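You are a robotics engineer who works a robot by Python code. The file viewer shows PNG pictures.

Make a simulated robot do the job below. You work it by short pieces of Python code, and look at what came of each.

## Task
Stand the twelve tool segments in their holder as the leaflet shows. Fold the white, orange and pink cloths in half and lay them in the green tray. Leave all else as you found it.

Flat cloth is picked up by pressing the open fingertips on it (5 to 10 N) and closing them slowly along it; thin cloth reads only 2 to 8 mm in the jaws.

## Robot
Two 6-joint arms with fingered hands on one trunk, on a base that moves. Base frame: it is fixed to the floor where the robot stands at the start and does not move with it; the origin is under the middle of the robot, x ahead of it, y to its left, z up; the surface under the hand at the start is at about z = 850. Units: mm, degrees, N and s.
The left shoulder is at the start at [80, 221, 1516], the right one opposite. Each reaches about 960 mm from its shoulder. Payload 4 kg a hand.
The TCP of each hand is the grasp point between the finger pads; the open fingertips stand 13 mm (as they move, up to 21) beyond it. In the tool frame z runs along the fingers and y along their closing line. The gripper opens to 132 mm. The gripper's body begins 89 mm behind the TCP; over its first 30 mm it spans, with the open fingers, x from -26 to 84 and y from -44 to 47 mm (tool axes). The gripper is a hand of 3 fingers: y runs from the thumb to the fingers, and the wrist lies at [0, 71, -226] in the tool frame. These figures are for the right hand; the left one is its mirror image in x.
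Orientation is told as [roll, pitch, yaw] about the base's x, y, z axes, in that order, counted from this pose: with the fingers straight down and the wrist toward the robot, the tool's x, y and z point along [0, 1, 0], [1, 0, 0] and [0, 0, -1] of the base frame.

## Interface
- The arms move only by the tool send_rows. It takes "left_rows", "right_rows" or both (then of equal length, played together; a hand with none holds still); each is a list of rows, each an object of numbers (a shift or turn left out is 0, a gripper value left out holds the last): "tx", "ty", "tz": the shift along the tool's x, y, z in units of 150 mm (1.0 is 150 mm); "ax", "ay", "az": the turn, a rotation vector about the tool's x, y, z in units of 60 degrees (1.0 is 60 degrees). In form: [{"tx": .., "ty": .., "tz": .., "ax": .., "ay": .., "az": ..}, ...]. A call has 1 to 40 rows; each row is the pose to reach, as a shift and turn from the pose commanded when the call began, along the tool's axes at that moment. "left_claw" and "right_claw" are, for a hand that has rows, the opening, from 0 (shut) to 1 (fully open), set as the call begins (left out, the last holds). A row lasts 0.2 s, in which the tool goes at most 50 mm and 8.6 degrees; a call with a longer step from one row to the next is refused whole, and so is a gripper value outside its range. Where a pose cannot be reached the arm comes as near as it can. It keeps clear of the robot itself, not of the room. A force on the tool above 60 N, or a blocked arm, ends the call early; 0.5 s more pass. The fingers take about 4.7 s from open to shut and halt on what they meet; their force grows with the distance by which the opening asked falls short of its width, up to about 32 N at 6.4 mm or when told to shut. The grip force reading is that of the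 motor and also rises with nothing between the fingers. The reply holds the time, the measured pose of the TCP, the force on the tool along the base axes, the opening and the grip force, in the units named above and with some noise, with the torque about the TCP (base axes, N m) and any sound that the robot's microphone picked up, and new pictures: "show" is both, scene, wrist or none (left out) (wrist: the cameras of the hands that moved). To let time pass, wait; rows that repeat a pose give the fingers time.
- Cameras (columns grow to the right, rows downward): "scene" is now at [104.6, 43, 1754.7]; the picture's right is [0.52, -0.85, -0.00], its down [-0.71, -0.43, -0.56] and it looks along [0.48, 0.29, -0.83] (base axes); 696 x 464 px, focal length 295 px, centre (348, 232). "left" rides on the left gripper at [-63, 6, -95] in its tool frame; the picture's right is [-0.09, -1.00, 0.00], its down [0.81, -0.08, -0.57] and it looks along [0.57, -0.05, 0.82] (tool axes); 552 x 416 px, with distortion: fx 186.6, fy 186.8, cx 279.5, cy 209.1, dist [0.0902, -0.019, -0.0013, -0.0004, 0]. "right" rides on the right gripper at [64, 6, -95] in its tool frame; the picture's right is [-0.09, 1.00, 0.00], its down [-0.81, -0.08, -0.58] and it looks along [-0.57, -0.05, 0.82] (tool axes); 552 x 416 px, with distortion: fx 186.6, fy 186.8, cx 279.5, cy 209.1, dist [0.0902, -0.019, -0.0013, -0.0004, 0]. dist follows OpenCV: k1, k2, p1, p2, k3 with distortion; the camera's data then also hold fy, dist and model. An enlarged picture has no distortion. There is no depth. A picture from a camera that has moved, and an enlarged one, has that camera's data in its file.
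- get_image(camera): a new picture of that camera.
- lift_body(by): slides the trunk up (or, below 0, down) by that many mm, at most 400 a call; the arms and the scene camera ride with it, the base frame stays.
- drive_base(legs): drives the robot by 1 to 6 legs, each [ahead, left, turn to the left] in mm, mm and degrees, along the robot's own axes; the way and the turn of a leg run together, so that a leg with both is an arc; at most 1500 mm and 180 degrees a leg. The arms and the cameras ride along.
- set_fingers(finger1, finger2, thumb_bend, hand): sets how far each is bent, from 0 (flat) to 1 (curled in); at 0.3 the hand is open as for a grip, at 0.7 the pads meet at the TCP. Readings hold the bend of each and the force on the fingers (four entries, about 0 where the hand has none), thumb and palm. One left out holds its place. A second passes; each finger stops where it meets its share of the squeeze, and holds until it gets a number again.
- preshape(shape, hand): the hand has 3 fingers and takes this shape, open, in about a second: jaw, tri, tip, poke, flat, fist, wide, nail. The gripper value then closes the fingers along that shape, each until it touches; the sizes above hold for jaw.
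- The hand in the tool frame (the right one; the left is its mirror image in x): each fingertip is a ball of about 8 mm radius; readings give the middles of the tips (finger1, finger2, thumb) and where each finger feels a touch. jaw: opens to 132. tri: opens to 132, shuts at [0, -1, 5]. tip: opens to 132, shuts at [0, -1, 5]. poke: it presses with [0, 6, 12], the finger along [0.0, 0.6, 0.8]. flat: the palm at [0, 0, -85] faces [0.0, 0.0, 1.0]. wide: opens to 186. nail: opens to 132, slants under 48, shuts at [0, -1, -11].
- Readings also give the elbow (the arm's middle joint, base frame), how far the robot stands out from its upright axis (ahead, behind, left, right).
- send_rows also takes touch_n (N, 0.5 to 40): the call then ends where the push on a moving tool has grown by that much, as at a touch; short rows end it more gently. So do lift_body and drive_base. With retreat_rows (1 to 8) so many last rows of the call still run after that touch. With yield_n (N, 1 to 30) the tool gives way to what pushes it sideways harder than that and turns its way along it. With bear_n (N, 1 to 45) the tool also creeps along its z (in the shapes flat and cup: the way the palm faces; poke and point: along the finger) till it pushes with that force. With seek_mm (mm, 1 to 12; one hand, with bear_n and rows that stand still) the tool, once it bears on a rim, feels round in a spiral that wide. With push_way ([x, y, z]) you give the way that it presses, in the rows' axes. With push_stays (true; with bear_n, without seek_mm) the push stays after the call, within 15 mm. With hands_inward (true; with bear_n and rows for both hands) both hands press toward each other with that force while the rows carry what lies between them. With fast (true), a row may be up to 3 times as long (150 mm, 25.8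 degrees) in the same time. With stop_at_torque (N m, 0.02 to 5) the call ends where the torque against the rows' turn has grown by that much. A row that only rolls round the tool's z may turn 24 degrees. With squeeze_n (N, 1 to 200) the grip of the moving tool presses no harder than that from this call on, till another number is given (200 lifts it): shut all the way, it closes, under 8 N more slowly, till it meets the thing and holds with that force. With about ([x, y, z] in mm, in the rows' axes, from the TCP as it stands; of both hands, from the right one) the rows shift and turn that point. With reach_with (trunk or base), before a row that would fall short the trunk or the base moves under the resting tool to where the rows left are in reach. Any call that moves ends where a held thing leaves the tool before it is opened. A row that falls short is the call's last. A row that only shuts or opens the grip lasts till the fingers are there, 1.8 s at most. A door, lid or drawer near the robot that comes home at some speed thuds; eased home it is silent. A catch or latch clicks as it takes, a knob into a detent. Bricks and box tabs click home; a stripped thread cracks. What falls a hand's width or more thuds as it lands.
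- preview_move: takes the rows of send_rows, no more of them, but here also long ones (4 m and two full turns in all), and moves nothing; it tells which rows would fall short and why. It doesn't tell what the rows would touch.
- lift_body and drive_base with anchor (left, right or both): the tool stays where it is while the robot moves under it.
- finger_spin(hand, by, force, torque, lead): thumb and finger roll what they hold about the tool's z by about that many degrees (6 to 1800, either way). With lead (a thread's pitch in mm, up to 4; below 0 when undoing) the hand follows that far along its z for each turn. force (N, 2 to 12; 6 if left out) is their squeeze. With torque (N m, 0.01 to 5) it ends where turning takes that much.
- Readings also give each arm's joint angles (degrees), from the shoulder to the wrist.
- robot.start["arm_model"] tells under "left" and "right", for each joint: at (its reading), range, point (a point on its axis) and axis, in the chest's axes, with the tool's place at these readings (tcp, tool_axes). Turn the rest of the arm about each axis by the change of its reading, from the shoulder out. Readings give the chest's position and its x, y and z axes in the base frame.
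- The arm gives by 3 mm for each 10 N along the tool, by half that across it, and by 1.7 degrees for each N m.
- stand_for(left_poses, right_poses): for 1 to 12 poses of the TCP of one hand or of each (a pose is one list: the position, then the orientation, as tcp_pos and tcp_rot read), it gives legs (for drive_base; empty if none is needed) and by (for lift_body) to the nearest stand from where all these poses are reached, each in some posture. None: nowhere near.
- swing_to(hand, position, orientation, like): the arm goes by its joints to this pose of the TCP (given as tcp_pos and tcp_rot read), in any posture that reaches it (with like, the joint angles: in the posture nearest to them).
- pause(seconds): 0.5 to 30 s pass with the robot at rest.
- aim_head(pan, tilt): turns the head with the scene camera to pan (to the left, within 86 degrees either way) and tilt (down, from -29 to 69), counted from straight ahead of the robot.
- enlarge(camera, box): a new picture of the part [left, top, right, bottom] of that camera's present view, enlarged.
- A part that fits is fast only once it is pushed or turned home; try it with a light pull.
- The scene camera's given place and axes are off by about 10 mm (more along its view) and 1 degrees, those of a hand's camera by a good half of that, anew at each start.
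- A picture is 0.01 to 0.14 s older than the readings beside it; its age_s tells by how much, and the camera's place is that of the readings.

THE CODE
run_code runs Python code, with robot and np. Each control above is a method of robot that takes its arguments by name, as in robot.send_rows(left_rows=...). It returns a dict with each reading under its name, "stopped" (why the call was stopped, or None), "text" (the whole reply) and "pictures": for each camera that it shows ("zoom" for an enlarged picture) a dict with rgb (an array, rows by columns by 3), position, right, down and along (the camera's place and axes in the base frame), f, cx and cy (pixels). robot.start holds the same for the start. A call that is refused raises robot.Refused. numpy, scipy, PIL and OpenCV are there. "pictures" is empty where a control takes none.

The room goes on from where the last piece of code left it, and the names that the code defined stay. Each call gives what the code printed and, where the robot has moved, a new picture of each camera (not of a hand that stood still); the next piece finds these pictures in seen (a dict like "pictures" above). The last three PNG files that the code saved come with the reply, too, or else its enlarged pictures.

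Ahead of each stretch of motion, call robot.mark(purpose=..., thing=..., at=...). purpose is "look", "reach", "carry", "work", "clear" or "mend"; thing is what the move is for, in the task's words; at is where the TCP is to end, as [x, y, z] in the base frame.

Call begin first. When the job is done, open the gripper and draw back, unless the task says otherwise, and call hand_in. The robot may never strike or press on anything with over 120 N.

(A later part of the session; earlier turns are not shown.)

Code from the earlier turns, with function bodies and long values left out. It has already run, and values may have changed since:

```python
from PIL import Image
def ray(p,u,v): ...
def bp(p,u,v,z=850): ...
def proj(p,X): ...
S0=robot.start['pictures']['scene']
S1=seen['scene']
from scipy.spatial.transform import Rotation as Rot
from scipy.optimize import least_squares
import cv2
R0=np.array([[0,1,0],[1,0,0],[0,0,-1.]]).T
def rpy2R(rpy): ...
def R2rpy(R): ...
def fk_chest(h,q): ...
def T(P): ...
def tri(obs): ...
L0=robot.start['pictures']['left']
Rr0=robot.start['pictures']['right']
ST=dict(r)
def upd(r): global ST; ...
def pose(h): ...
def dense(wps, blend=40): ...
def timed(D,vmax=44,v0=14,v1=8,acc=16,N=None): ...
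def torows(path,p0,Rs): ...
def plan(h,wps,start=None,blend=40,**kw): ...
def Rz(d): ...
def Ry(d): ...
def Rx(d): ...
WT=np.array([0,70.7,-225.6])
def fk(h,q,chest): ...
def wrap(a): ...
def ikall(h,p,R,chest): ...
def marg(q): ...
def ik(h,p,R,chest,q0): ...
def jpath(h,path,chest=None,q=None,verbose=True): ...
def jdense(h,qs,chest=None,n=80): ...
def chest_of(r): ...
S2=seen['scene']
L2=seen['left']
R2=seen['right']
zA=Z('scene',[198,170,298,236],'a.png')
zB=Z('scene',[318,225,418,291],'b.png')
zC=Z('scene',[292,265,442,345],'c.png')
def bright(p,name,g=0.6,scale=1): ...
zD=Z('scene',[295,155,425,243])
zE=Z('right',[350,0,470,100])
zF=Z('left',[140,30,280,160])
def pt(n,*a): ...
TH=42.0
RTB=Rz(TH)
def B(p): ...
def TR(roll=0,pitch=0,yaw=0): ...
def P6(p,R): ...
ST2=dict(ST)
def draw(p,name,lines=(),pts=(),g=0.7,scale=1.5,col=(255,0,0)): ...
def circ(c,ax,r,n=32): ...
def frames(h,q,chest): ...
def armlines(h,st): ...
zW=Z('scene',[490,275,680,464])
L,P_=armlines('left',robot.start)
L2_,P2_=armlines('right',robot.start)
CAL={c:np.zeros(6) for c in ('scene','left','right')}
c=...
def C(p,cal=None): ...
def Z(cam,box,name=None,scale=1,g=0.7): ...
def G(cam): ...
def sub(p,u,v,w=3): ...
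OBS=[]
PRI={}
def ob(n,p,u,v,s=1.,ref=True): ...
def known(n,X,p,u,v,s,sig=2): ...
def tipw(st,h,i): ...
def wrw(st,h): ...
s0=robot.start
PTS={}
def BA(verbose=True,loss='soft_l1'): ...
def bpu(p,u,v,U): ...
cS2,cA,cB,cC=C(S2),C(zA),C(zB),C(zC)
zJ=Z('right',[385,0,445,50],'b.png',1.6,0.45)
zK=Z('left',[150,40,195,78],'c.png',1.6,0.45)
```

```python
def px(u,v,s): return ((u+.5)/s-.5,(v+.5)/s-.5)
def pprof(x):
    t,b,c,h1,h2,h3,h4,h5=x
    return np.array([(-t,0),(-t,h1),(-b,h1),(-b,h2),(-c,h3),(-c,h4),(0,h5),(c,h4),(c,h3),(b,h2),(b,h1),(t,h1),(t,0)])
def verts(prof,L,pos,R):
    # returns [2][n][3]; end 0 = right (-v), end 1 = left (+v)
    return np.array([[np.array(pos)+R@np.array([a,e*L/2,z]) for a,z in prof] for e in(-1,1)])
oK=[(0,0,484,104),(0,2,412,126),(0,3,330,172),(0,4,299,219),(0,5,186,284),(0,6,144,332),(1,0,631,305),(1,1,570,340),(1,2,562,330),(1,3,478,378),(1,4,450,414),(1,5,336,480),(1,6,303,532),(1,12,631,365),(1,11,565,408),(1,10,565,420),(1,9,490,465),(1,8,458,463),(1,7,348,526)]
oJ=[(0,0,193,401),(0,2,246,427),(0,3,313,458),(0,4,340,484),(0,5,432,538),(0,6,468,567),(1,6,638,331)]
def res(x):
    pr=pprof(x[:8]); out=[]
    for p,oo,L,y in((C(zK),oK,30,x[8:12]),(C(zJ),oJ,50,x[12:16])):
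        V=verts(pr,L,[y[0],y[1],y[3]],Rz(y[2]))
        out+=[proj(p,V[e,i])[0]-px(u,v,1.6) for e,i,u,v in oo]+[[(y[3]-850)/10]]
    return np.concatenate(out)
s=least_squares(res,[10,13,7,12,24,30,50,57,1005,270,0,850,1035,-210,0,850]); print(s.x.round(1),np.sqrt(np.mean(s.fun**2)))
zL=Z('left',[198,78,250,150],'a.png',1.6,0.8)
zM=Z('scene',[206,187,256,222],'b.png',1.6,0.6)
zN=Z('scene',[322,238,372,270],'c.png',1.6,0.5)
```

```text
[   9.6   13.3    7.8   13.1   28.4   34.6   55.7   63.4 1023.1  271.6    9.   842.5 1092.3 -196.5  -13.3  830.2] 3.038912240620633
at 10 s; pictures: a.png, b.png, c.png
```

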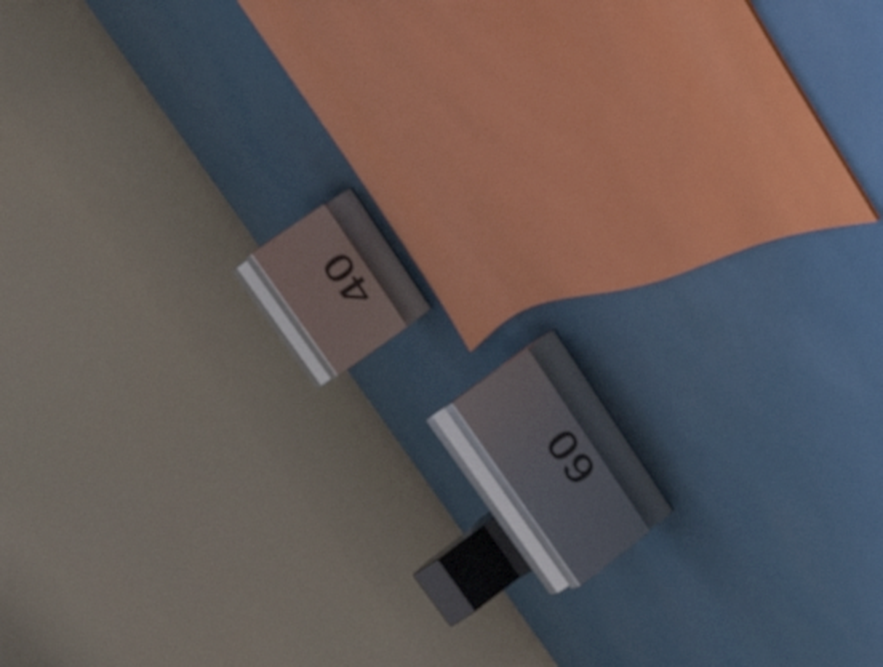

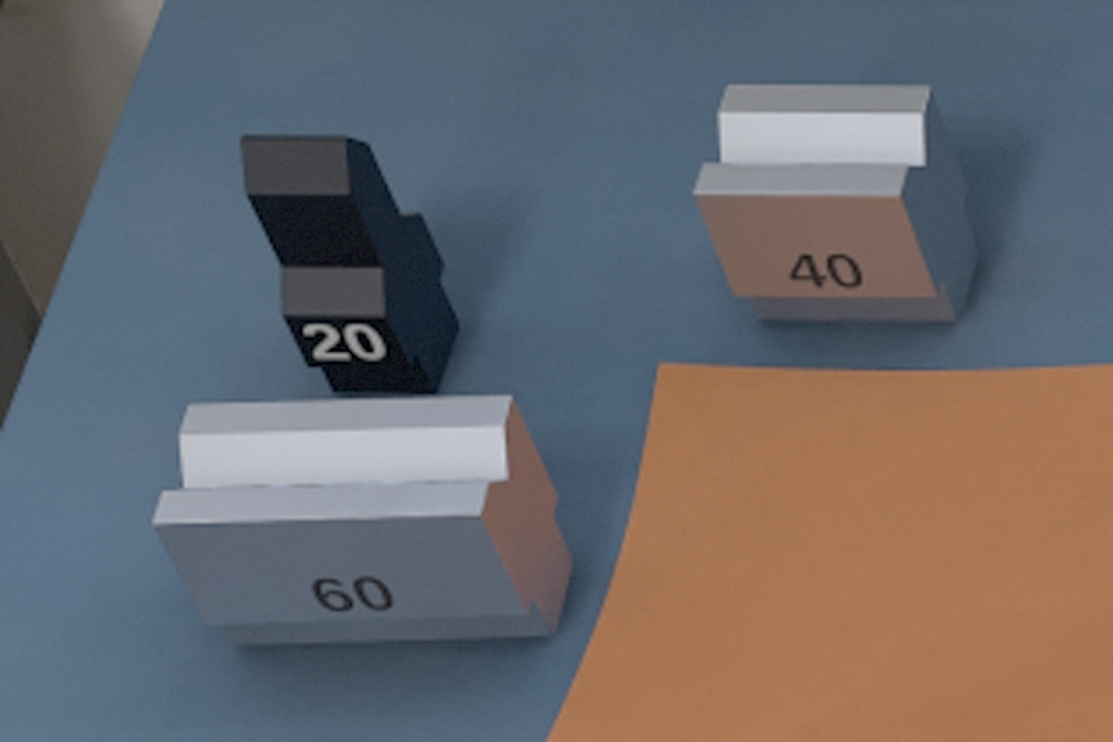

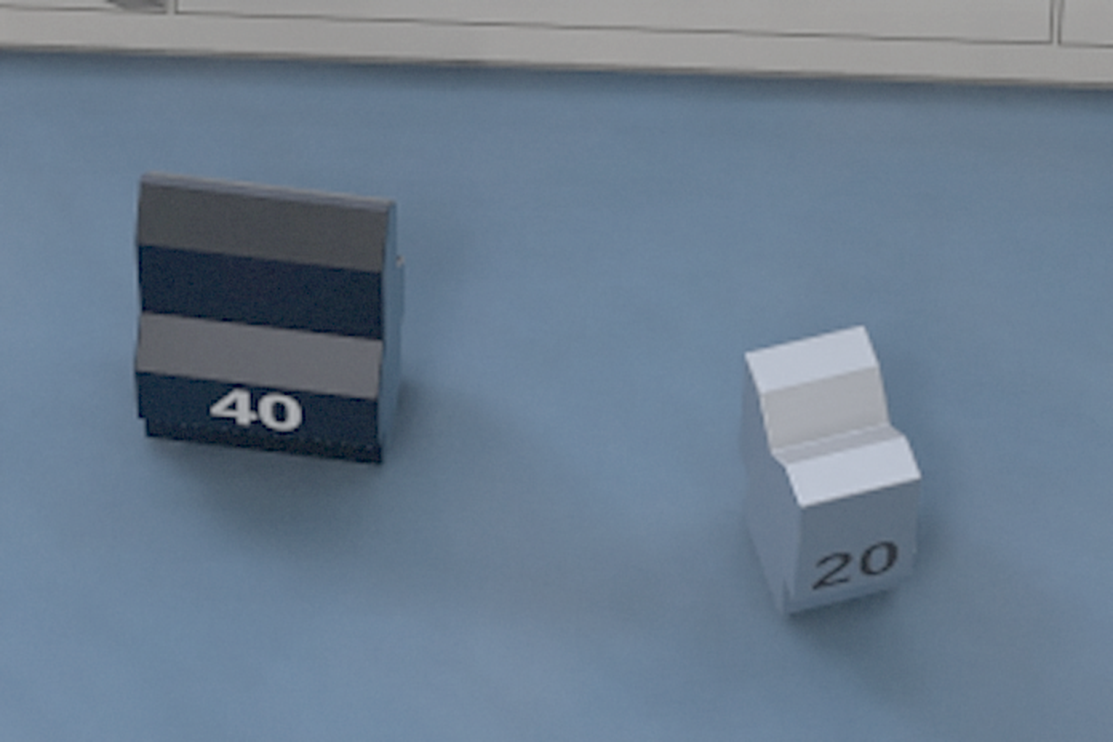

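```python
def dprof(x):
    t,b,g,h1,H,d=x
    return np.array([(-t,0),(-t,h1),(-b,h1),(-b,H),(-g,H),(0,H-d),(g,H),(b,H),(b,h1),(t,h1),(t,0)])
PO=[]  # piece observations (name,pic,end,idx,u,v,sigma)
def pob(n,p,l,s=1.6,sig=1.5):
    for e,i,u,v in l: PO.append((n,p,e,i,*px(u,v,s),sig))
pob('p30',zK,oK); pob('p50',zJ,oJ[:-1])
pob('d60',zM,[(0,0,553,637),(0,2,532,613),(0,3,481,515),(0,4,487,482),(0,6,505,427),(0,7,512,396),(0,8,557,498),(0,10,572,563),(1,0,238,645),(1,2,208,625),(1,3,154,524),(1,4,162,492),(1,6,180,434),(1,7,187,406)])
pob('d40',zM,[(0,0,954,321),(0,2,936,297),(0,3,901,195),(0,4,907,166),(0,6,923,112),(0,7,931,86),(1,0,760,320),(1,2,736,296),(1,3,695,193),(1,4,703,164),(1,6,719,111),(1,7,727,86)])
pob('d60',zL,[(0,0,553,331),(0,2,527,350),(0,3,455,402),(0,7,427,421),(1,0,673,512),(1,2,650,529),(1,3,578,585),(1,7,556,594)])
pob('d40',zL,[(0,0,350,188),(0,2,326,205),(0,3,253,254),(0,7,236,270),(1,0,431,310),(1,2,408,325),(1,3,336,374),(1,7,322,386)])
pob('d20',zN,[(1,3,802,507),(1,4,786,464),(1,6,762,393),(1,7,746,353),(1,0,788,614),(0,3,920,477),(0,4,905,436),(0,6,880,367),(0,7,863,326)])
pob('p40',zN,[(1,6,141,180),(0,6,391,204),(1,5,138,245),(0,5,382,271),(1,4,143,312),(0,4,382,340),(1,3,136,371),(0,3,378,398),(1,0,146,436),(0,0,382,464)])
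pob('p20',zM,[(1,6,241,137),(0,6,347,138),(1,5,247,194),(0,5,351,195),(1,4,281,266),(0,4,384,268),(1,3,283,315),(0,3,385,317),(1,0,332,390),(0,0,437,392),(0,12,459,326)])
pob('p20',zL,[(0,6,414,573),(1,6,452,627),(0,5,439,559),(1,5,476,611)])
pob('p30',zA,[(1,6,531,111),(0,6,582,106),(1,0,549,194),(0,0,596,190),(1,3,540,169),(0,3,590,164)],1,1.2)
pob('p80',zB,[(1,6,488,161),(0,6,647,175),(1,0,476,242),(0,0,629,256),(1,3,476,220),(0,3,635,235)],1,1.2)
PC=dict(p30=[1008,270,8],p50=[1035,-210,0],d60=[892,486,2],d40=[975,418,0],d20=[672,-58,14],p40=[700,35,-5],p20=[955,503,0],p80=[687,-198,-5])
PC={k:np.array(v,float) for k,v in PC.items()}
SH=dict(p=np.array([10,13,7.5,12,27,33,53,60.]),d=np.array([10,15,7,12,44,7.]),zt=np.array([850.]))
def prof(n,sh=None): sh=sh or SH; return pprof(sh['p']) if n[0]=='p' else dprof(sh['d'])
XTRA=[]  # extra residual closures f(par)->array
EX={}    # extra parameters
def BA2(verbose=True,fixshape=False):
    names=sorted({o[0] for o in OBS})
    for n in names:
        if n not in PTS:
            oo=[(C(p),u,v) for m,p,u,v,s in OBS if m==n]
            PTS[n]=(PRI[n][0].copy() if n in PRI and not np.isnan(PRI[n][0]).any() else bp(*oo[0],PRI[n][0][2]) if n in PRI else tri(oo))
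    pn=sorted({o[0] for o in PO})
    blocks=[('cal',c,CAL[c]) for c in CAL]+[('pt',n,PTS[n]) for n in names]+[('pc',n,PC[n]) for n in pn]+[('sh',k,SH[k]) for k in SH]+[('ex',k,EX[k]) for k in EX]
    x0=np.concatenate([b[2] for b in blocks]); off=np.r_[0,np.cumsum([len(b[2]) for b in blocks])]
    def un(x):
        d=dict(cal={},pt={},pc={},sh={},ex={})
        for b,i,j in zip(blocks,off[:-1],off[1:]): d[b[0]][b[1]]=x[i:j]
        return d
    g1={};g2={}
    for o in OBS: g1.setdefault(id(o[1]),[]).append(o)
    for o in PO: g2.setdefault((id(o[1]),o[0]),[]).append(o)
    def res(x,det=False):
        d=un(x); out=[];D=[]; cache={}
        def cc(p):
            if id(p) not in cache: cache[id(p)]=C(p,d['cal'])
            return cache[id(p)]
        zt=d['sh']['zt'][0]
        for g in g1.values():
            e=proj(cc(g[0][1]),[d['pt'][o[0]] for o in g])-np.array([o[2:4] for o in g]); out.append((e/np.array([o[4] for o in g])[:,None]).ravel())
            if det: D+=[(o[0],o[1]['cam'],ee.round(1)) for o,ee in zip(g,e) if np.linalg.norm(ee)>3*o[4]]
        for g in g2.values():
            n=g[0][0]; y=d['pc'][n]; V=verts(prof(n,d['sh']),int(n[1:3]),[y[0],y[1],zt],Rz(y[2]))
            e=proj(cc(g[0][1]),[V[o[2],o[3]] for o in g])-np.array([o[4:6] for o in g]); m=e.mean(0)
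            out.append(((e-m*0.85)/g[0][6]).ravel())
            if det: D.append((n,g[0][1]['cam'],m.round(1),float(np.abs(e-m).max().round(1))))
        for n in names:
            if n in PRI:
                pr=PRI[n][0].copy()
                if np.isnan(pr[0]): pr[2]+=zt-850
                out.append(np.nan_to_num((d['pt'][n]-pr)/PRI[n][1]))
        for c in CAL: out.append(d['cal'][c]/(np.array([7,7,10,.8,.8,.8])*(1 if c=='scene' else .55)))
        out.append([(zt-850)/5,(d['sh']['d'][5]-d['sh']['d'][2])/1.,(d['sh']['d'][0]-d['sh']['p'][0])/.1,(d['sh']['d'][3]-d['sh']['p'][3])/.1])
        if fixshape:
            for k in 'pd': out.append((d['sh'][k]-SH[k])/.01)
        for f in XTRA: out.append(f(d,cc))
        return D if det else np.concatenate(out)
    s=least_squares(res,x0,loss='soft_l1',f_scale=1.5,max_nfev=25,x_scale='jac')
    d=un(s.x); sd=un(np.sqrt(np.diag(np.linalg.pinv(s.jac.T@s.jac))))
    for k,D_ in(('cal',CAL),('pt',PTS),('pc',PC),('sh',SH),('ex',EX)):
        for n in d[k]: D_[n]=d[k][n].copy()
    if verbose:
        for k in('cal','sh','pc','ex'):
            for n in d[k]: print(n,d[k][n].round(2),'+-',sd[k][n].round(2))
        print('rms',np.sqrt(np.mean(s.fun**2)).round(2)); print(res(s.x,True))
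import time; t0=time.time(); BA2(); print(time.time()-t0)
```

```text
scene [  2.9    6.21 -11.42  -0.16   0.39  -0.45] +- [3.2  3.42 2.11 0.18 0.18 0.14]
left [ 2.08  0.95  4.36  0.27  0.18 -0.4 ] +- [2.37 2.1  2.93 0.21 0.25 0.16]
right [ 1.34  0.29  0.63  0.07 -0.24  0.17] +- [2.51 2.11 1.59 0.23 0.3  0.22]
p [ 9.21 13.72  6.94 12.44 27.15 33.24 53.36 61.35] +- [0.2  0.27 0.25 0.23 0.29 0.29 0.31 0.29]
d [ 9.23 14.81  7.02 12.43 41.09  7.02] +- [0.2  0.15 0.17 0.24 0.28 1.01]
zt [851.05] +- [1.85]
d20 [672.35 -55.41  15.92] +- [1.92 1.67 0.6 ]
d40 [979.26 417.46  -0.19] +- [3.   2.39 0.45]
d60 [894.61 488.93   2.71] +- [2.93 2.3  0.34]
p20 [958.47 506.35  -0.64] +- [3.25 2.51 0.91]
p30 [1009.21  274.09    9.01] +- [3.12 2.48 0.59]
p40 [701.06  34.21  -7.56] +- [2.07 1.75 0.49]
p50 [1019.09 -209.98    4.34] +- [5.98 2.94 1.98]
p80 [ 689.03 -196.15   -6.26] +- [2.51 2.53 0.47]
rms 0.68
[('p30', 'left', array([0.7, 0.8]), 4.2), ('p50', 'right', array([-0.2, -0.8]), 2.2), ('d60', 'scene', array([ 0.1, -0.3]), 2.0), ('d40', 'scene', array([ 0.9, -0.7]), 3.3), ('d60', 'left', array([-0.5,  0.1]), 2.9), ('d40', 'left', array([-0.2,  0.4]), 2.5), ('d20', 'scene', array([-1.5, -0.3]), 3.9), ('p40', 'scene', array([ 0.8, -0.6]), 2.5), ('p20', 'scene', array([0.3, 0.1]), 1.7), ('p20', 'left', array([-0.8, -0.4]), 0.7), ('p30', 'scene', array([ 1.3, -2.1]), 1.7), ('p80', 'scene', array([-0.2, -0. ]), 3.5)]
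4.048562049865723
at 10 s; pictures: none, as the robot has not moved
```

```python
zO=Z('scene',[385,112,445,152],'a.png',1.3,0.8)
zP=Z('right',[465,55,525,115],'b.png',1.3,0.8)
zQ=Z('scene',[600,112,660,152]); zR=Z('right',[360,200,460,300])
zQ2=Z('right',[270,225,340,295])
Image.fromarray(np.hstack([zQ['rgb'][:416],zQ2['rgb'][:416]])).save('c.png')
```

```text
at 10 s; pictures: a.png, b.png, c.png
```

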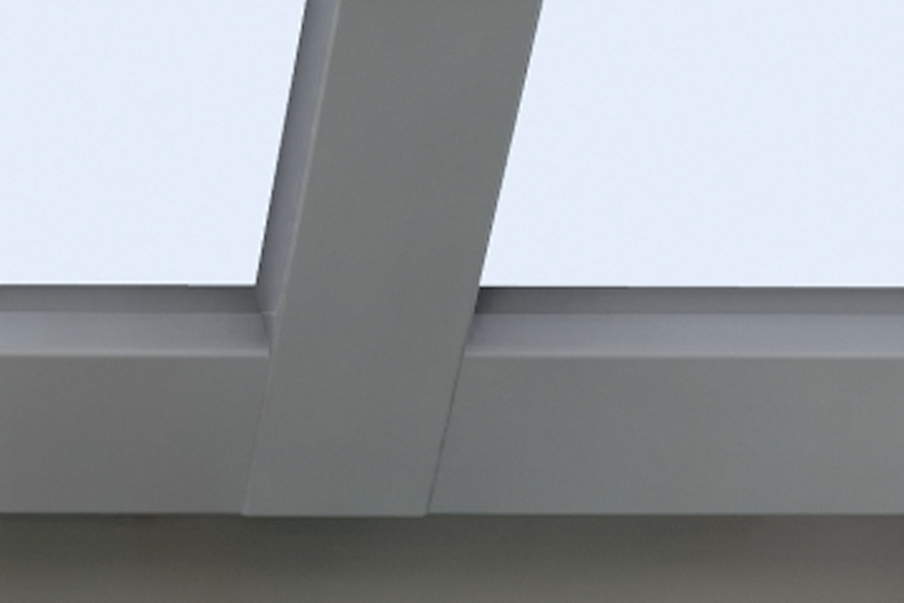

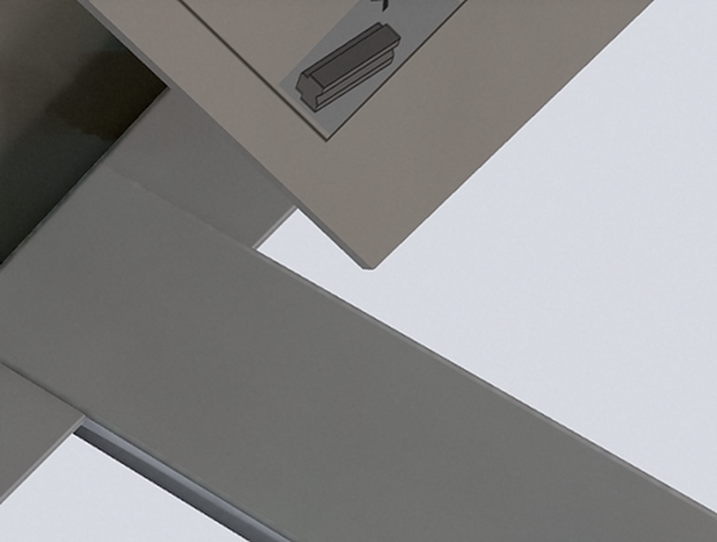

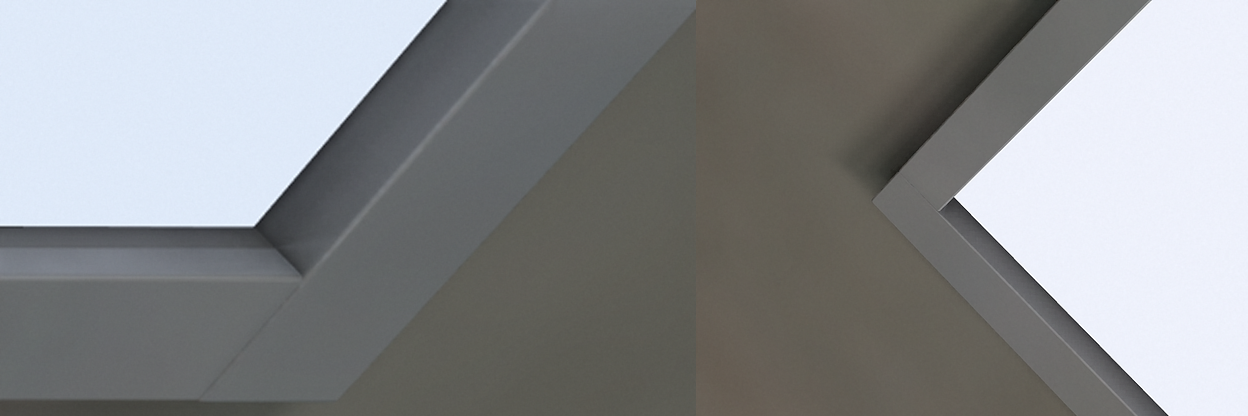

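```python
def tr2(*l): return tri([(C(p),*px(u,v,s)) for p,u,v,s in l]).round(1)
print('mull inner R',tr2((zO,464,355,1.3),(zP,84,418,1.3)),'mull bot L',tr2((zO,245,515,1.3),(zP,103,162,1.3)),'inner L',tr2((zO,270,355,1.3),(zP,253,249,1.3)))
print('corner outer',tr2((zQ,338,400,1),(zQ2,873-696,201,1)),'inner',tr2((zQ,303,279,1),(zQ2,939-696,210,1)))
for U in(1085,1095,1105):
    a_=bpu(C(zO),*px(270,355,1.3),U); print(a_.round(), bp(C(zO),*px(256,285,1.3),a_[2]).round())
print('leafTR',tri([(C(zD),*px(1069,62,1.6)),(C(zP),*px(371,268,1.3))]).round(1))
```

```text
mull inner R [1087.1 -276.  1099.8] mull bot L [1084.2 -226.3 1052.7] inner L [1085.9 -226.1 1100.2]
corner outer [ 1099.5 -1148.9  1046.6] inner [ 1100.2 -1100.6  1094.2]
[1085. -226. 1101.] [1116. -226. 1101.]
[1095. -228. 1094.] [1126. -228. 1094.]
[1105. -230. 1087.] [1136. -230. 1087.]
leafTR [ 908.9 -263.9 1115.4]
at 10 s; pictures: none, as the robot has not moved
```

```python
def d_tri(P,A_,B_,C_):
    n=np.cross(B_-A_,C_-A_); n/=np.linalg.norm(n); h=(P-A_)@n; Q=P-h[:,None]*n
    ins=np.ones(len(P),bool); de=np.full(len(P),1e9)
    for a,b in((A_,B_),(B_,C_),(C_,A_)):
        ins&=np.cross(b-a,Q-a)@n>=0
        t=np.clip((P-a)@(b-a)/((b-a)@(b-a)),0,1); de=np.minimum(de,np.linalg.norm(P-a-t[:,None]*(b-a),axis=1))
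    return np.where(ins,np.abs(h),de)
def d_box(P,lo,hi):
    q=np.maximum(np.array(lo)-P,P-np.array(hi)); return np.linalg.norm(np.maximum(q,0),axis=1)+np.minimum(q.max(1),0)
LF=dict(BR=np.array([760.,-256,850]),BL=np.array([777.,163,850]),TR=np.array([911.,-264,1114]),TL=np.array([928.,156,1114]),SR=np.array([953.,-264,850]),SL=np.array([970.,156,850]))
def env(P,skip=()):
    D={}
    D['leaf']=np.minimum(d_tri(P,LF['BR'],LF['BL'],LF['TL']),d_tri(P,LF['BR'],LF['TL'],LF['TR']))-2
    D['stand']=np.minimum(d_tri(P,LF['BR'],LF['SR'],LF['TR']),d_tri(P,LF['BL'],LF['SL'],LF['TL']))-2
    D['wall']=1116-P[:,0]
    D['frame']=np.minimum.reduce([d_box(P,[1085,-1150,1048],[1200,2000,1101]),d_box(P,[1085,-278,1048],[1200,-224,2500]),d_box(P,[1080,575,1048],[1200,650,2500])])
    D['table']=d_box(P,[340,-715,820],[1100,2000,851])
    D['tray']=d_box(P,[650,-660,850],[1000,-295,880])
    D['holder']=d_box(P,[412,-284,850],[572,130,868])
    for n,y in PC.items():
        if n in skip: continue
        L=int(n[1:3])/2; z0=ZB.get(n,850); Q=(P-[y[0],y[1],z0])@Rz(y[2])
        D[n]=d_box(Q,[-15,-L,0],[15,L,41]) if n[0]=='d' else np.minimum(d_box(Q,[-14,-L,0],[14,L,31]),d_box(Q,[-7,-L,0],[7,L,61]))
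    for k in skip: D.pop(k,None)
    return D
ZB={}
PC['d80']=np.array([1040.,-345,0])
def spheres(h,p,R,q,chest,gap=60):
    # all in table frame
    sx=1 if h=='right' else -1
    _,_,(S_,E_,W_)=fk(h,q,chest); W=p+R@WT; R2_,R5,R6=frames(h,q,chest); ax=R2_[:,2]; j6=R5[:,1]; o=[]
    for t in np.linspace(.2,1,5): o.append(('upper',S_+(E_-S_)*t,55 if t<1 else 68))
    for d,r_ in((45,39),(70,38),(100,29),(130,29),(160,30),(195,38),(230,44),(270,50),(310,58)): o.append(('fore',W+ax*d,r_))
    for d in(-18,0,18): o.append(('wrist',W+j6*d,34))
    for d in(35,60,85): o.append(('flange',W-R6[:,2]*d,37))
    for y in(-18,0,20):
        for z in(-112,-135): o.append(('body',p+R@np.array([0,y,z]),29))
    o.append(('cam',p+R@np.array([68*sx,6,-103]),21)); o.append(('cam',p+R@np.array([40*sx,6,-125]),15))
    g=gap/2+8
    for x,s_ in((12,1),(-12,1),(0,-1)):
        for y,z,r_ in((g,5,8),(g+2,-10,9),(g+5,-25,10),(max(g+8,36),-50,11),(max(g*.5+18,34),-75,12)): o.append(('finger' if z<0 else 'tip',p+R@np.array([x,s_*y,z]),r_))
    return [a[0] for a in o],np.array([a[1] for a in o]),np.array([a[2] for a in o])
def clear(h,p,R,q,chest,gap=60,skip=()):
    nm,P,r_=spheres(h,p,R,q,chest,gap); out=[]
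    for k,d in env(P,skip).items():
        i=np.argmin(d-r_); out.append((round(float(d[i]-r_[i])),k,nm[i]))
    return sorted(out)
def chestT(u,v,hd,z): return np.array([u,v,z])+Rz(hd)@np.array([8,0,0]),Rz(hd)
def chT(st=None):
    c,A=chest_of(st or ST); return RTB.T@c,RTB.T@A
def poseT(h,st=None):
    st=st or ST; return RTB.T@np.array(st[h+'_tcp_pos']),RTB.T@rpy2R(st[h+'_tcp_rot'])
def OR(yaw=0,tilt=0,pitch=0):
    # closing line along u turned by yaw; tilt>0: fingers point to +v ; pitch>0: fingers point forward
    return Ry(-pitch)@Rx(tilt)@Rz(yaw)@R0
def best(h,p,R,ch):
    sols,over,d=ikall(h,np.array(p,float),R,ch); q=max(sols,key=marg); return q,d
print(chT())
for (u,v,hd) in[(360,0,0),(300,0,25),(310,50,22)]:
  for z in(1400,1450,1500,1550,1585):
    ch=chestT(u,v,hd,z); s_=''
    for p,R in[([1020,-210,898],OR(0,0,13)),([1020,0,898],OR(0,0,12)),([1020,100,887],OR(0,0,12)),([535,-60,904],OR()),([535,-210,904],OR()),([690,-196,898],OR())]:
        q,d=best('right',p,R,ch); s_+=' | d%d m%d'%(d,marg(q))
        if p[0]>1000: s_+=' %s'%(clear('right',np.array(p,float),R,q,ch,45,skip=('p50','table'))[0],)
    print(u,v,hd,z,s_)
```

```text
(array([   7.27089277,    0.02375301, 1515.6950589 ]), array([[ 0.99997415,  0.00714328,  0.00082368],
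       [-0.0071433 ,  0.99997449,  0.00001935],
       [-0.00082352, -0.00002523,  0.99999966]]))
360 0 0 1400  | d652 m-10 (-28, 'leaf', 'fore') | d692 m-1 (-13, 'leaf', 'fore') | d734 m10 (6, 'frame', 'wrist') | d354 m-20 | d316 m-31 | d422 m-38
360 0 0 1450  | d674 m-2 (-11, 'leaf', 'fore') | d713 m9 (13, 'frame', 'wrist') | d755 m10 (6, 'frame', 'wrist') | d393 m-13 | d359 m-22 | d456 m-29
360 0 0 1500  | d699 m8 (13, 'frame', 'wrist') | d736 m10 (14, 'frame', 'wrist') | d778 m10 (6, 'frame', 'wrist') | d435 m-6 | d404 m-14 | d493 m-21
360 0 0 1550  | d726 m10 (13, 'frame', 'wrist') | d762 m10 (14, 'frame', 'wrist') | d803 m10 (6, 'frame', 'wrist') | d478 m0 | d451 m-7 | d532 m-12
360 0 0 1585  | d747 m10 (13, 'frame', 'wrist') | d782 m10 (14, 'frame', 'wrist') | d822 m10 (6, 'frame', 'wrist') | d509 m5 | d483 m-1 | d561 m-6
300 0 25 1400  | d630 m-13 (-30, 'leaf', 'fore') | d654 m-10 (-29, 'leaf', 'fore') | d690 m0 (-23, 'leaf', 'fore') | d321 m-21 | d306 m-27 | d403 m-37
300 0 25 1450  | d653 m-5 (-19, 'leaf', 'fore') | d676 m-1 (-11, 'leaf', 'fore') | d712 m11 (4, 'leaf', 'fore') | d364 m-13 | d351 m-18 | d439 m-28
300 0 25 1500  | d679 m3 (2, 'leaf', 'fore') | d701 m9 (13, 'leaf', 'fore') | d736 m10 (7, 'frame', 'wrist') | d408 m-6 | d397 m-11 | d477 m-20
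300 0 25 1550  | d707 m16 (14, 'frame', 'wrist') | d728 m10 (15, 'frame', 'wrist') | d763 m10 (7, 'frame', 'wrist') | d454 m0 | d444 m-3 | d518 m-12
300 0 25 1585  | d728 m10 (14, 'frame', 'wrist') | d749 m10 (15, 'frame', 'wrist') | d783 m10 (7, 'frame', 'wrist') | d487 m5 | d477 m1 | d547 m-6
310 50 22 1400  | d634 m-13 (-30, 'leaf', 'fore') | d644 m-12 (-29, 'leaf', 'fore') | d675 m-4 (-29, 'leaf', 'fore') | d309 m-25 | d314 m-22 | d408 m-36
310 50 22 1450  | d656 m-4 (-18, 'leaf', 'fore') | d666 m-3 (-14, 'leaf', 'fore') | d697 m5 (-9, 'leaf', 'fore') | d354 m-17 | d358 m-15 | d443 m-27
310 50 22 1500  | d682 m4 (3, 'leaf', 'fore') | d691 m6 (8, 'leaf', 'fore') | d721 m10 (8, 'frame', 'wrist') | d399 m-9 | d404 m-7 | d481 m-19
310 50 22 1550  | d710 m17 (15, 'frame', 'wrist') | d719 m18 (16, 'frame', 'wrist') | d749 m10 (8, 'frame', 'wrist') | d446 m-2 | d450 m0 | d521 m-11
310 50 22 1585  | d731 m10 (15, 'frame', 'wrist') | d740 m10 (16, 'frame', 'wrist') | d769 m10 (8, 'frame', 'wrist') | d479 m2 | d483 m4 | d550 m-5
at 10 s; pictures: none, as the robot has not moved
```

```python
zS1=Z('scene',[298,280,373,330],'a.png',1.8,0.8); zS2=Z('scene',[363,282,438,332],'b.png',1.8,0.8)
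cC=C(zC)
for row,vv,l in(('p',172,[(84,115),(137,183),(202,263),(283,357),(378,464),(486,599)]),('d',277,[(77,109),(133,180),(201,265),(285,362),(386,475),(500,617)])):
    print(row,[(bp(cC,(a+b)/2,vv,868)[:2].round().tolist(),round(np.linalg.norm(bp(cC,a,vv,868)-bp(cC,b,vv,868)))) for a,b in l])
res_=[]
for u in(240,270,300,330):
 for v in(-360,-320,-280,-240):
  for hd in(0,15,30):
   for z in(1400,1450,1516):
    ch=chestT(u,v,hd,z); m=[];dd=[]
    for p,R in[([1020,-210,898],OR(184,30)),([1015,-330,1000],OR(184,30)),([535,-62,904],OR(180,30)),([535,-62,980],OR(180,30)),([535,-212,904],OR(180,15)),([690,-196,898],OR(174,15))]:
        q,d=best('right',p,R,ch); m.append(marg(q)); dd.append(d)
    if max(dd)<705:
        p,R=np.array([1020,-210,898.]),OR(184,30); q,d=best('right',p,R,ch); c=clear('right',p,R,q,ch,50,skip=('p50','table'))[:2]
        res_.append((round(min(m)),u,v,hd,z,round(max(dd)),np.round(m).tolist(),q.round().tolist(),c))
for x in sorted(res_,key=lambda x:-x[0])[:14]: print(x)
```

```text
p [([545.0, 100.0], 22), ([545.0, 56.0], 33), ([545.0, 4.0], 44), ([545.0, -58.0], 53), ([545.0, -131.0], 62), ([545.0, -218.0], 81)]
d [([467.0, 99.0], 22), ([467.0, 56.0], 32), ([467.0, 4.0], 44), ([467.0, -58.0], 53), ([467.0, -131.0], 61), ([467.0, -219.0], 80)]
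(18, 240, -240, 30, 1516, 681, [19.0, 18.0, 36.0, 23.0, 25.0, 35.0], [23.0, 27.0, 0.0, 51.0, -145.0, 36.0, -7.0], [(24, 'stand', 'wrist'), (27, 'leaf', 'wrist')])
(16, 240, -280, 30, 1516, 685, [16.0, 16.0, 40.0, 27.0, 27.0, 38.0], [19.0, 29.0, 0.0, 48.0, -148.0, 33.0, -2.0], [(23, 'stand', 'wrist'), (26, 'leaf', 'wrist')])
(16, 270, -240, 15, 1516, 697, [19.0, 16.0, 41.0, 28.0, 28.0, 40.0], [4.0, 33.0, 0.0, 42.0, -145.0, 31.0, -5.0], [(24, 'stand', 'wrist'), (27, 'leaf', 'wrist')])
(16, 270, -240, 30, 1516, 658, [16.0, 18.0, 36.0, 23.0, 24.0, 33.0], [23.0, 21.0, 0.0, 61.0, -148.0, 39.0, -3.0], [(23, 'stand', 'wrist'), (27, 'leaf', 'wrist')])
(14, 300, -240, 15, 1516, 674, [14.0, 15.0, 38.0, 27.0, 27.0, 37.0], [3.0, 25.0, 0.0, 54.0, -150.0, 35.0, 1.0], [(23, 'stand', 'wrist'), (26, 'leaf', 'wrist')])
(14, 300, -240, 30, 1516, 635, [14.0, 18.0, 36.0, 23.0, 24.0, 31.0], [22.0, 15.0, 0.0, 69.0, -150.0, 41.0, -1.0], [(23, 'stand', 'wrist'), (26, 'leaf', 'wrist')])
(14, 330, -240, 0, 1516, 698, [15.0, 14.0, 27.0, 27.0, 30.0, 42.0], [-14.0, 33.0, 0.0, 41.0, -149.0, 29.0, -0.0], [(23, 'stand', 'wrist'), (26, 'leaf', 'wrist')])
(13, 240, -320, 30, 1516, 693, [13.0, 13.0, 45.0, 33.0, 31.0, 42.0], [15.0, 31.0, 0.0, 44.0, -151.0, 30.0, 3.0], [(22, 'stand', 'wrist'), (25, 'leaf', 'wrist')])
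(13, 270, -280, 15, 1516, 704, [16.0, 13.0, 43.0, 33.0, 31.0, 44.0], [0.0, 35.0, 0.0, 37.0, -148.0, 27.0, -1.0], [(23, 'stand', 'wrist'), (26, 'leaf', 'wrist')])
(13, 270, -280, 30, 1516, 663, [13.0, 15.0, 40.0, 27.0, 27.0, 36.0], [18.0, 22.0, 0.0, 59.0, -151.0, 36.0, 2.0], [(22, 'stand', 'wrist'), (26, 'leaf', 'wrist')])
(13, 330, -360, 0, 1400, 670, [20.0, 13.0, 24.0, 24.0, 24.0, 33.0], [-25.0, 36.0, 0.0, 56.0, 9.0, -42.0, -152.0], [(18, 'stand', 'wrist'), (24, 'leaf', 'wrist')])
(13, 330, -360, 15, 1400, 616, [22.0, 13.0, 32.0, 24.0, 19.0, 30.0], [-10.0, 24.0, 0.0, 75.0, 8.0, -50.0, -150.0], [(18, 'stand', 'wrist'), (24, 'leaf', 'wrist')])
(13, 330, -240, 30, 1516, 613, [13.0, 18.0, 35.0, 23.0, 25.0, 29.0], [22.0, 10.0, 0.0, 76.0, -151.0, 42.0, 1.0], [(22, 'stand', 'wrist'), (26, 'leaf', 'wrist')])
(12, 240, -240, 15, 1450, 684, [12.0, 14.0, 31.0, 19.0, 18.0, 32.0], [5.0, 35.0, 0.0, 49.0, -152.0, 40.0, 3.0], [(22, 'stand', 'wrist'), (25, 'leaf', 'wrist')])
at 10 s; pictures: a.png, b.png
```

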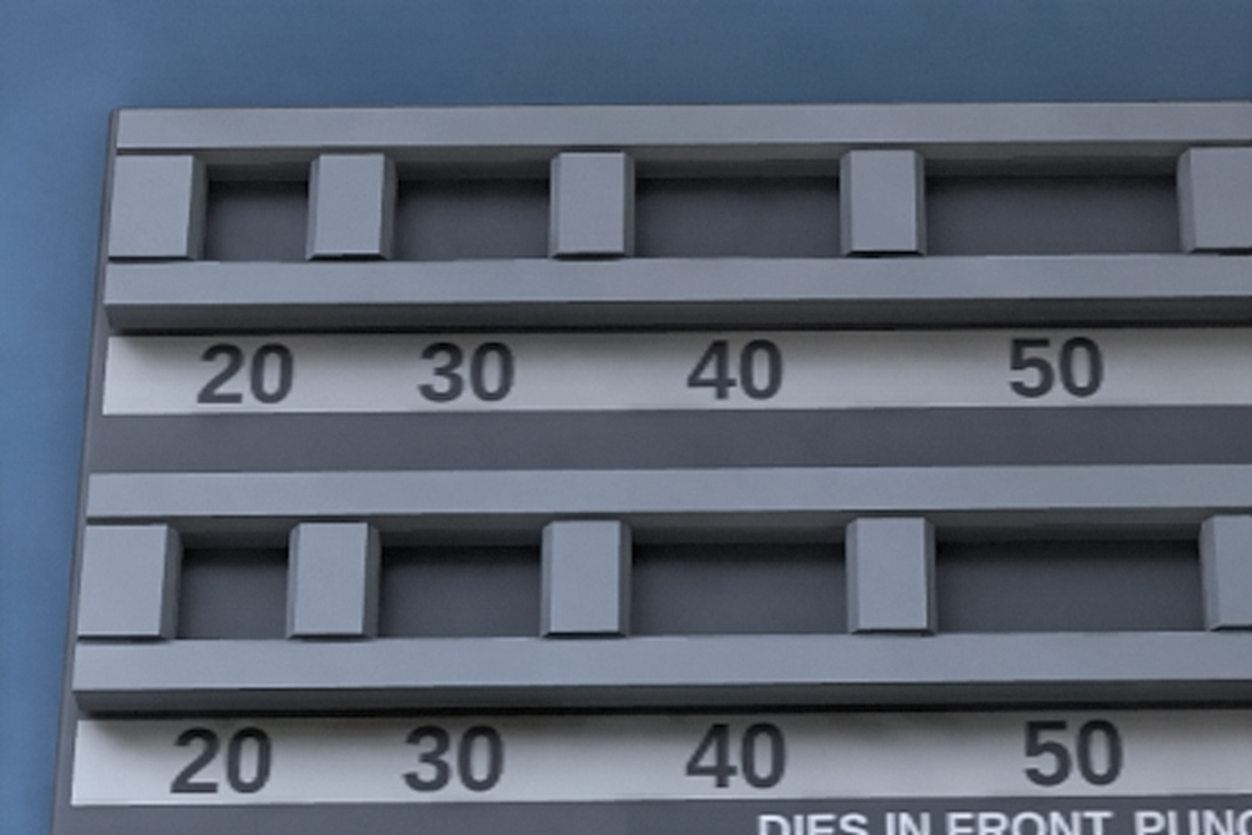

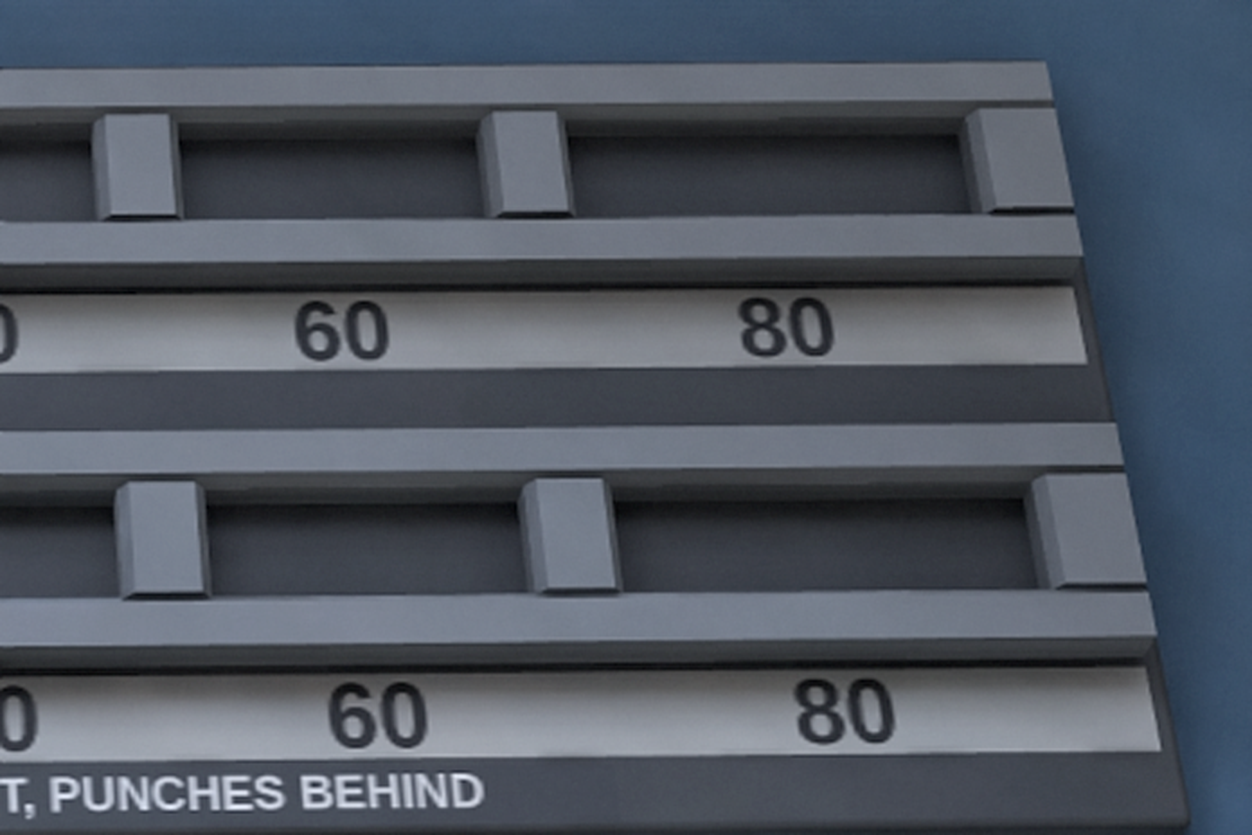

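```python
def brA(h,p,R,ch):
    sols,over,d=ikall(h,np.array(p,float),R,ch); return (sols[0] if sols[0][5]<=0 else sols[1]),d
res_=[]
for u in(210,240,270,300,330):
 for v in(-400,-370,-340,-300):
  for hd in(0,10,20,30,40):
   if u>335-max(0,hd-20)*2.5: continue
   for z in(1400,1450,1480,1516):
    ch=chestT(u,v,hd,z); m=[];dd=[];j7=[]
    for p,R in[([1020,-210,898],OR(184,30)),([1015,-330,960],OR(180,30)),([1010,-290,960],OR(180,30)),([545,-58,904],OR(180,30)),([545,-58,980],OR(180,30)),([545,-218,904],OR(180,15)),([690,-196,898],OR(174,15))]:
        q,d=brA('right',p,R,ch); m.append(marg(q) if q[6]<0 else -9); dd.append(d); j7.append(q[6])
    if max(dd)<708:
        p,R=np.array([1020,-210,898.]),OR(184,30); q,d=brA('right',p,R,ch); c=clear('right',p,R,q,ch,50,skip=('p50','table'))[:2]
        res_.append((round(min(m)),u,v,hd,z,round(max(dd)),np.round(m).tolist(),q.round().tolist(),c))
for zz in(1400,1450,1480,1516):
    for x in sorted([x for x in res_ if x[4]==zz],key=lambda x:-x[0])[:4]: print(x)
```

```text
(20, 330, -400, 0, 1400, 686, [25.0, 20.0, 24.0, 25.0, 25.0, 25.0, 33.0], [-29.0, 40.0, 0.0, 48.0, 6.0, -39.0, -147.0], [(18, 'stand', 'wrist'), (24, 'leaf', 'wrist')])
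(20, 330, -400, 10, 1400, 649, [26.0, 20.0, 25.0, 30.0, 27.0, 21.0, 30.0], [-19.0, 31.0, 0.0, 64.0, 5.0, -45.0, -146.0], [(18, 'stand', 'wrist'), (24, 'leaf', 'wrist')])
(19, 300, -400, 10, 1400, 673, [24.0, 19.0, 23.0, 34.0, 30.0, 24.0, 32.0], [-18.0, 37.0, 0.0, 54.0, 7.0, -41.0, -148.0], [(18, 'stand', 'wrist'), (24, 'leaf', 'wrist')])
(18, 300, -400, 20, 1400, 637, [24.0, 18.0, 23.0, 36.0, 26.0, 21.0, 30.0], [-7.0, 29.0, 0.0, 68.0, 7.0, -47.0, -148.0], [(18, 'stand', 'wrist'), (24, 'leaf', 'wrist')])
(19, 330, -400, 10, 1450, 675, [25.0, 19.0, 24.0, 30.0, 30.0, 28.0, 37.0], [-19.0, 32.0, 0.0, 53.0, 6.0, -36.0, -147.0], [(18, 'stand', 'wrist'), (24, 'leaf', 'wrist')])
(18, 330, -400, 20, 1450, 640, [25.0, 18.0, 23.0, 36.0, 30.0, 25.0, 35.0], [-8.0, 24.0, 0.0, 67.0, 6.0, -41.0, -147.0], [(18, 'stand', 'wrist'), (24, 'leaf', 'wrist')])
(17, 300, -400, 10, 1450, 697, [21.0, 17.0, 22.0, 34.0, 34.0, 31.0, 40.0], [-18.0, 39.0, 0.0, 42.0, 9.0, -31.0, -151.0], [(18, 'stand', 'wrist'), (24, 'leaf', 'wrist')])
(16, 300, -400, 20, 1450, 663, [22.0, 16.0, 21.0, 40.0, 33.0, 28.0, 38.0], [-7.0, 29.0, 0.0, 59.0, 8.0, -38.0, -150.0], [(18, 'stand', 'wrist'), (24, 'leaf', 'wrist')])
(17, 330, -400, 10, 1480, 691, [24.0, 17.0, 23.0, 30.0, 30.0, 31.0, 41.0], [-19.0, 34.0, 0.0, 45.0, 7.0, -30.0, -148.0], [(18, 'stand', 'wrist'), (24, 'leaf', 'wrist')])
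(16, 330, -400, 20, 1480, 658, [24.0, 16.0, 22.0, 36.0, 34.0, 28.0, 39.0], [-8.0, 25.0, 0.0, 61.0, 7.0, -36.0, -148.0], [(18, 'stand', 'wrist'), (24, 'leaf', 'wrist')])
(15, 300, -400, 20, 1480, 679, [21.0, 15.0, 20.0, 40.0, 37.0, 32.0, 42.0], [-7.0, 31.0, 0.0, 51.0, 9.0, -32.0, -151.0], [(18, 'stand', 'wrist'), (24, 'leaf', 'wrist')])
(14, 330, -370, 10, 1480, 680, [19.0, 14.0, 19.0, 31.0, 31.0, 32.0, 42.0], [-16.0, 31.0, 0.0, 51.0, 10.0, -32.0, -153.0], [(18, 'stand', 'wrist'), (24, 'leaf', 'wrist')])
(15, 330, -400, 20, 1516, 680, [22.0, 15.0, 21.0, 36.0, 36.0, 33.0, 44.0], [-8.0, 27.0, 0.0, 51.0, 8.0, -28.0, -150.0], [(18, 'stand', 'wrist'), (24, 'leaf', 'wrist')])
(13, 300, -400, 20, 1516, 701, [17.0, 13.0, 18.0, 40.0, 40.0, 37.0, 47.0], [-7.0, 34.0, 0.0, 39.0, 12.0, -24.0, -155.0], [(19, 'stand', 'wrist'), (24, 'leaf', 'wrist')])
(12, 330, -370, 10, 1516, 701, [15.0, 12.0, 17.0, 31.0, 31.0, 32.0, 47.0], [-16.0, 34.0, 0.0, 39.0, 14.0, -24.0, -157.0], [(19, 'stand', 'wrist'), (24, 'leaf', 'wrist')])
(10, 300, -400, 30, 1516, 670, [17.0, 10.0, 16.0, 46.0, 38.0, 34.0, 45.0], [5.0, 24.0, 0.0, 55.0, 12.0, -30.0, -155.0], [(19, 'stand', 'wrist'), (24, 'leaf', 'wrist')])
at 10 s; pictures: none, as the robot has not moved
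```

```python
def baseT(st=None):
    x,y,h=(st or ST)['robot x, y, heading']; p=RTB.T@np.array([x,y,0]); return p[0],p[1],h-TH
def leg(to,frm=None):
    u0,v0,h0=frm or baseT(); D=(Rz(h0).T@np.array([to[0]-u0,to[1]-v0,0]))[:2]; th=np.radians(to[2]-h0)
    if abs(th)>1e-4: D=np.linalg.solve(np.array([[np.sin(th),-(1-np.cos(th))],[1-np.cos(th),np.sin(th)]])/th,D)
    return [float(D[0]),float(D[1]),float(np.degrees(th))]
def mark(purpose,thing,at): robot.mark(purpose=purpose,thing=thing,at=[round(float(x),1) for x in B(at)])
def show(h=None,r=None):
    r=r or ST
    print('t',r['time'],'stopped',r['stopped'],'base',np.round(baseT(),1),'chestz',r['chest position'][2])
    for k in([h] if h else ['left','right']):
        p,R=poseT(k,r); print(k,p.round(1),'z',R[:,2].round(3),'y',R[:,1].round(3),'F',(RTB.T@np.array(r[k+'_ft_force'])).round(1),'M',(RTB.T@np.array(r[k+'_torque'])).round(2),'gap',r[k+'_finger_gap'],'grip',r[k+'_grip_force'],'q',np.round(r[k+'_joint angles']))
    for ln in r['text'].split('\n'):
        if ':' not in ln or ln.split(':')[0] not in r: print('  >',ln)
        elif any(w in ln for w in('sound','heard','touch','micro')): print('  >>',ln)
def check(h,path,gap=60,skip=(),ch=None,q=None,held=None):
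    ch=ch or chT(); Qs,Dd=jpath(h,path,ch,q)
    worst={}
    for i,((p,R),q) in enumerate(zip(path,Qs)):
        for d,k,n in clear(h,p,R,q,ch,gap,skip)[:4]:
            if k not in worst or d<worst[k][0]: worst[k]=(d,k,n,i)
    print('  clear',sorted(worst.values())[:5]); return Qs
def planT(h,wps,start=None,**kw): return plan(h,wps,start=start or poseT(h),**kw)
def jplan(h,qs,tail=(),ch=None,start=None,**kw):
    # joint-space bezier (first point = present), then straight tail
    ch=ch or chT(); p0,R0_=start or poseT(h)
    q0=ik(h,p0,R0_,ch,np.array(ST[h+'_joint angles']))[0]
    D=jdense(h,[q0]+list(qs),ch)
    if tail: D=D+dense([(D[-1][0],D[-1][1].as_matrix())]+list(tail))[1:]
    return timed(D,**kw)
def send(h,path,claw=None,pre=True,start=None,**kw):
    rows=torows(path,*(start or poseT(h))); a={h+'_rows':rows}
    if pre:
        pv=robot.preview_move(**a)
        if 'every row is in reach' not in pv['text']: print(pv['text'][:600]); raise RuntimeError('preview')
    if claw is not None: a[h+'_claw']=float(claw)
    r=upd(robot.send_rows(**a,**kw)); show(h); return r
mark('reach','punch 50',[1015,-262,988])
r=upd(robot.drive_base(legs=[leg((310,-385,20))])); show()
r=upd(robot.aim_head(pan=8,tilt=62))
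ch=chT(); Rg=OR(184,30); pg=np.array([1019,-210,898.]); pp=pg-Rg[:,2]*105
q1,d=brA('right',pp,Rg,ch); print(q1,d)
path=jplan('right',[q1]); check('right',path,132)
for p,R in path: print(p.round(),end=' ')
```

```text
t 13.6 stopped None base [ 309.8 -383.9   20. ] chestz 1515.7
left [ 516.9  203.9 1048.2] z [ 0.753  0.311 -0.581] y [ 0.658 -0.366  0.657] F [-1.6  0.3  0.2] M [-0.04 -0.11 -0.15] gap 131.9 grip 0.1 q [ 52. -16.   0. 126.   0. -80. -75.]
right [ 847.5 -698.2 1047.3] z [ 0.774  0.25  -0.581] y [0.266 0.705 0.657] F [0.2 1.6 0.9] M [-0.16  0.14 -0.18] gap 131.9 grip 0.1 q [ 52. -16.   0. 126.  -0. -80. -75.]
[  -0.40276811   21.93943064    0.           74.44581007   13.24522499  -47.68047682 -156.73063618] 617.2338846145415
right n 18 dmax 617 margin 15.3 qend [  -0.   22.    0.   74.   13.  -48. -157.] min [  -0.  -15.    0.   74.    0.  -79. -157.] max [ 51.  22.   0. 124.  13. -48. -77.] maxstep 5.0
  clear [(-1, 'frame', 'finger', 16), (1, 'stand', 'finger', 17), (4, 'wall', 'finger', 16), (51, 'leaf', 'finger', 17), (80, 'd80', 'tip', 13)]
[ 856. -689. 1044.] [ 872. -673. 1039.] [ 890. -653. 1032.] [ 906. -632. 1026.] [ 922. -609. 1020.] [ 936. -586. 1015.] [ 949. -562. 1010.] [ 962. -537. 1005.] [ 973. -511. 1001.] [ 983. -484.  997.] [ 992. -456.  994.] [1000. -427.  992.] [1007. -397.  990.] [1012. -366.  988.] [1016. -333.  988.] [1018. -301.  988.] [1019. -276.  988.] [1019. -263.  989.]
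at 15 s; pictures: scene, right, left
```

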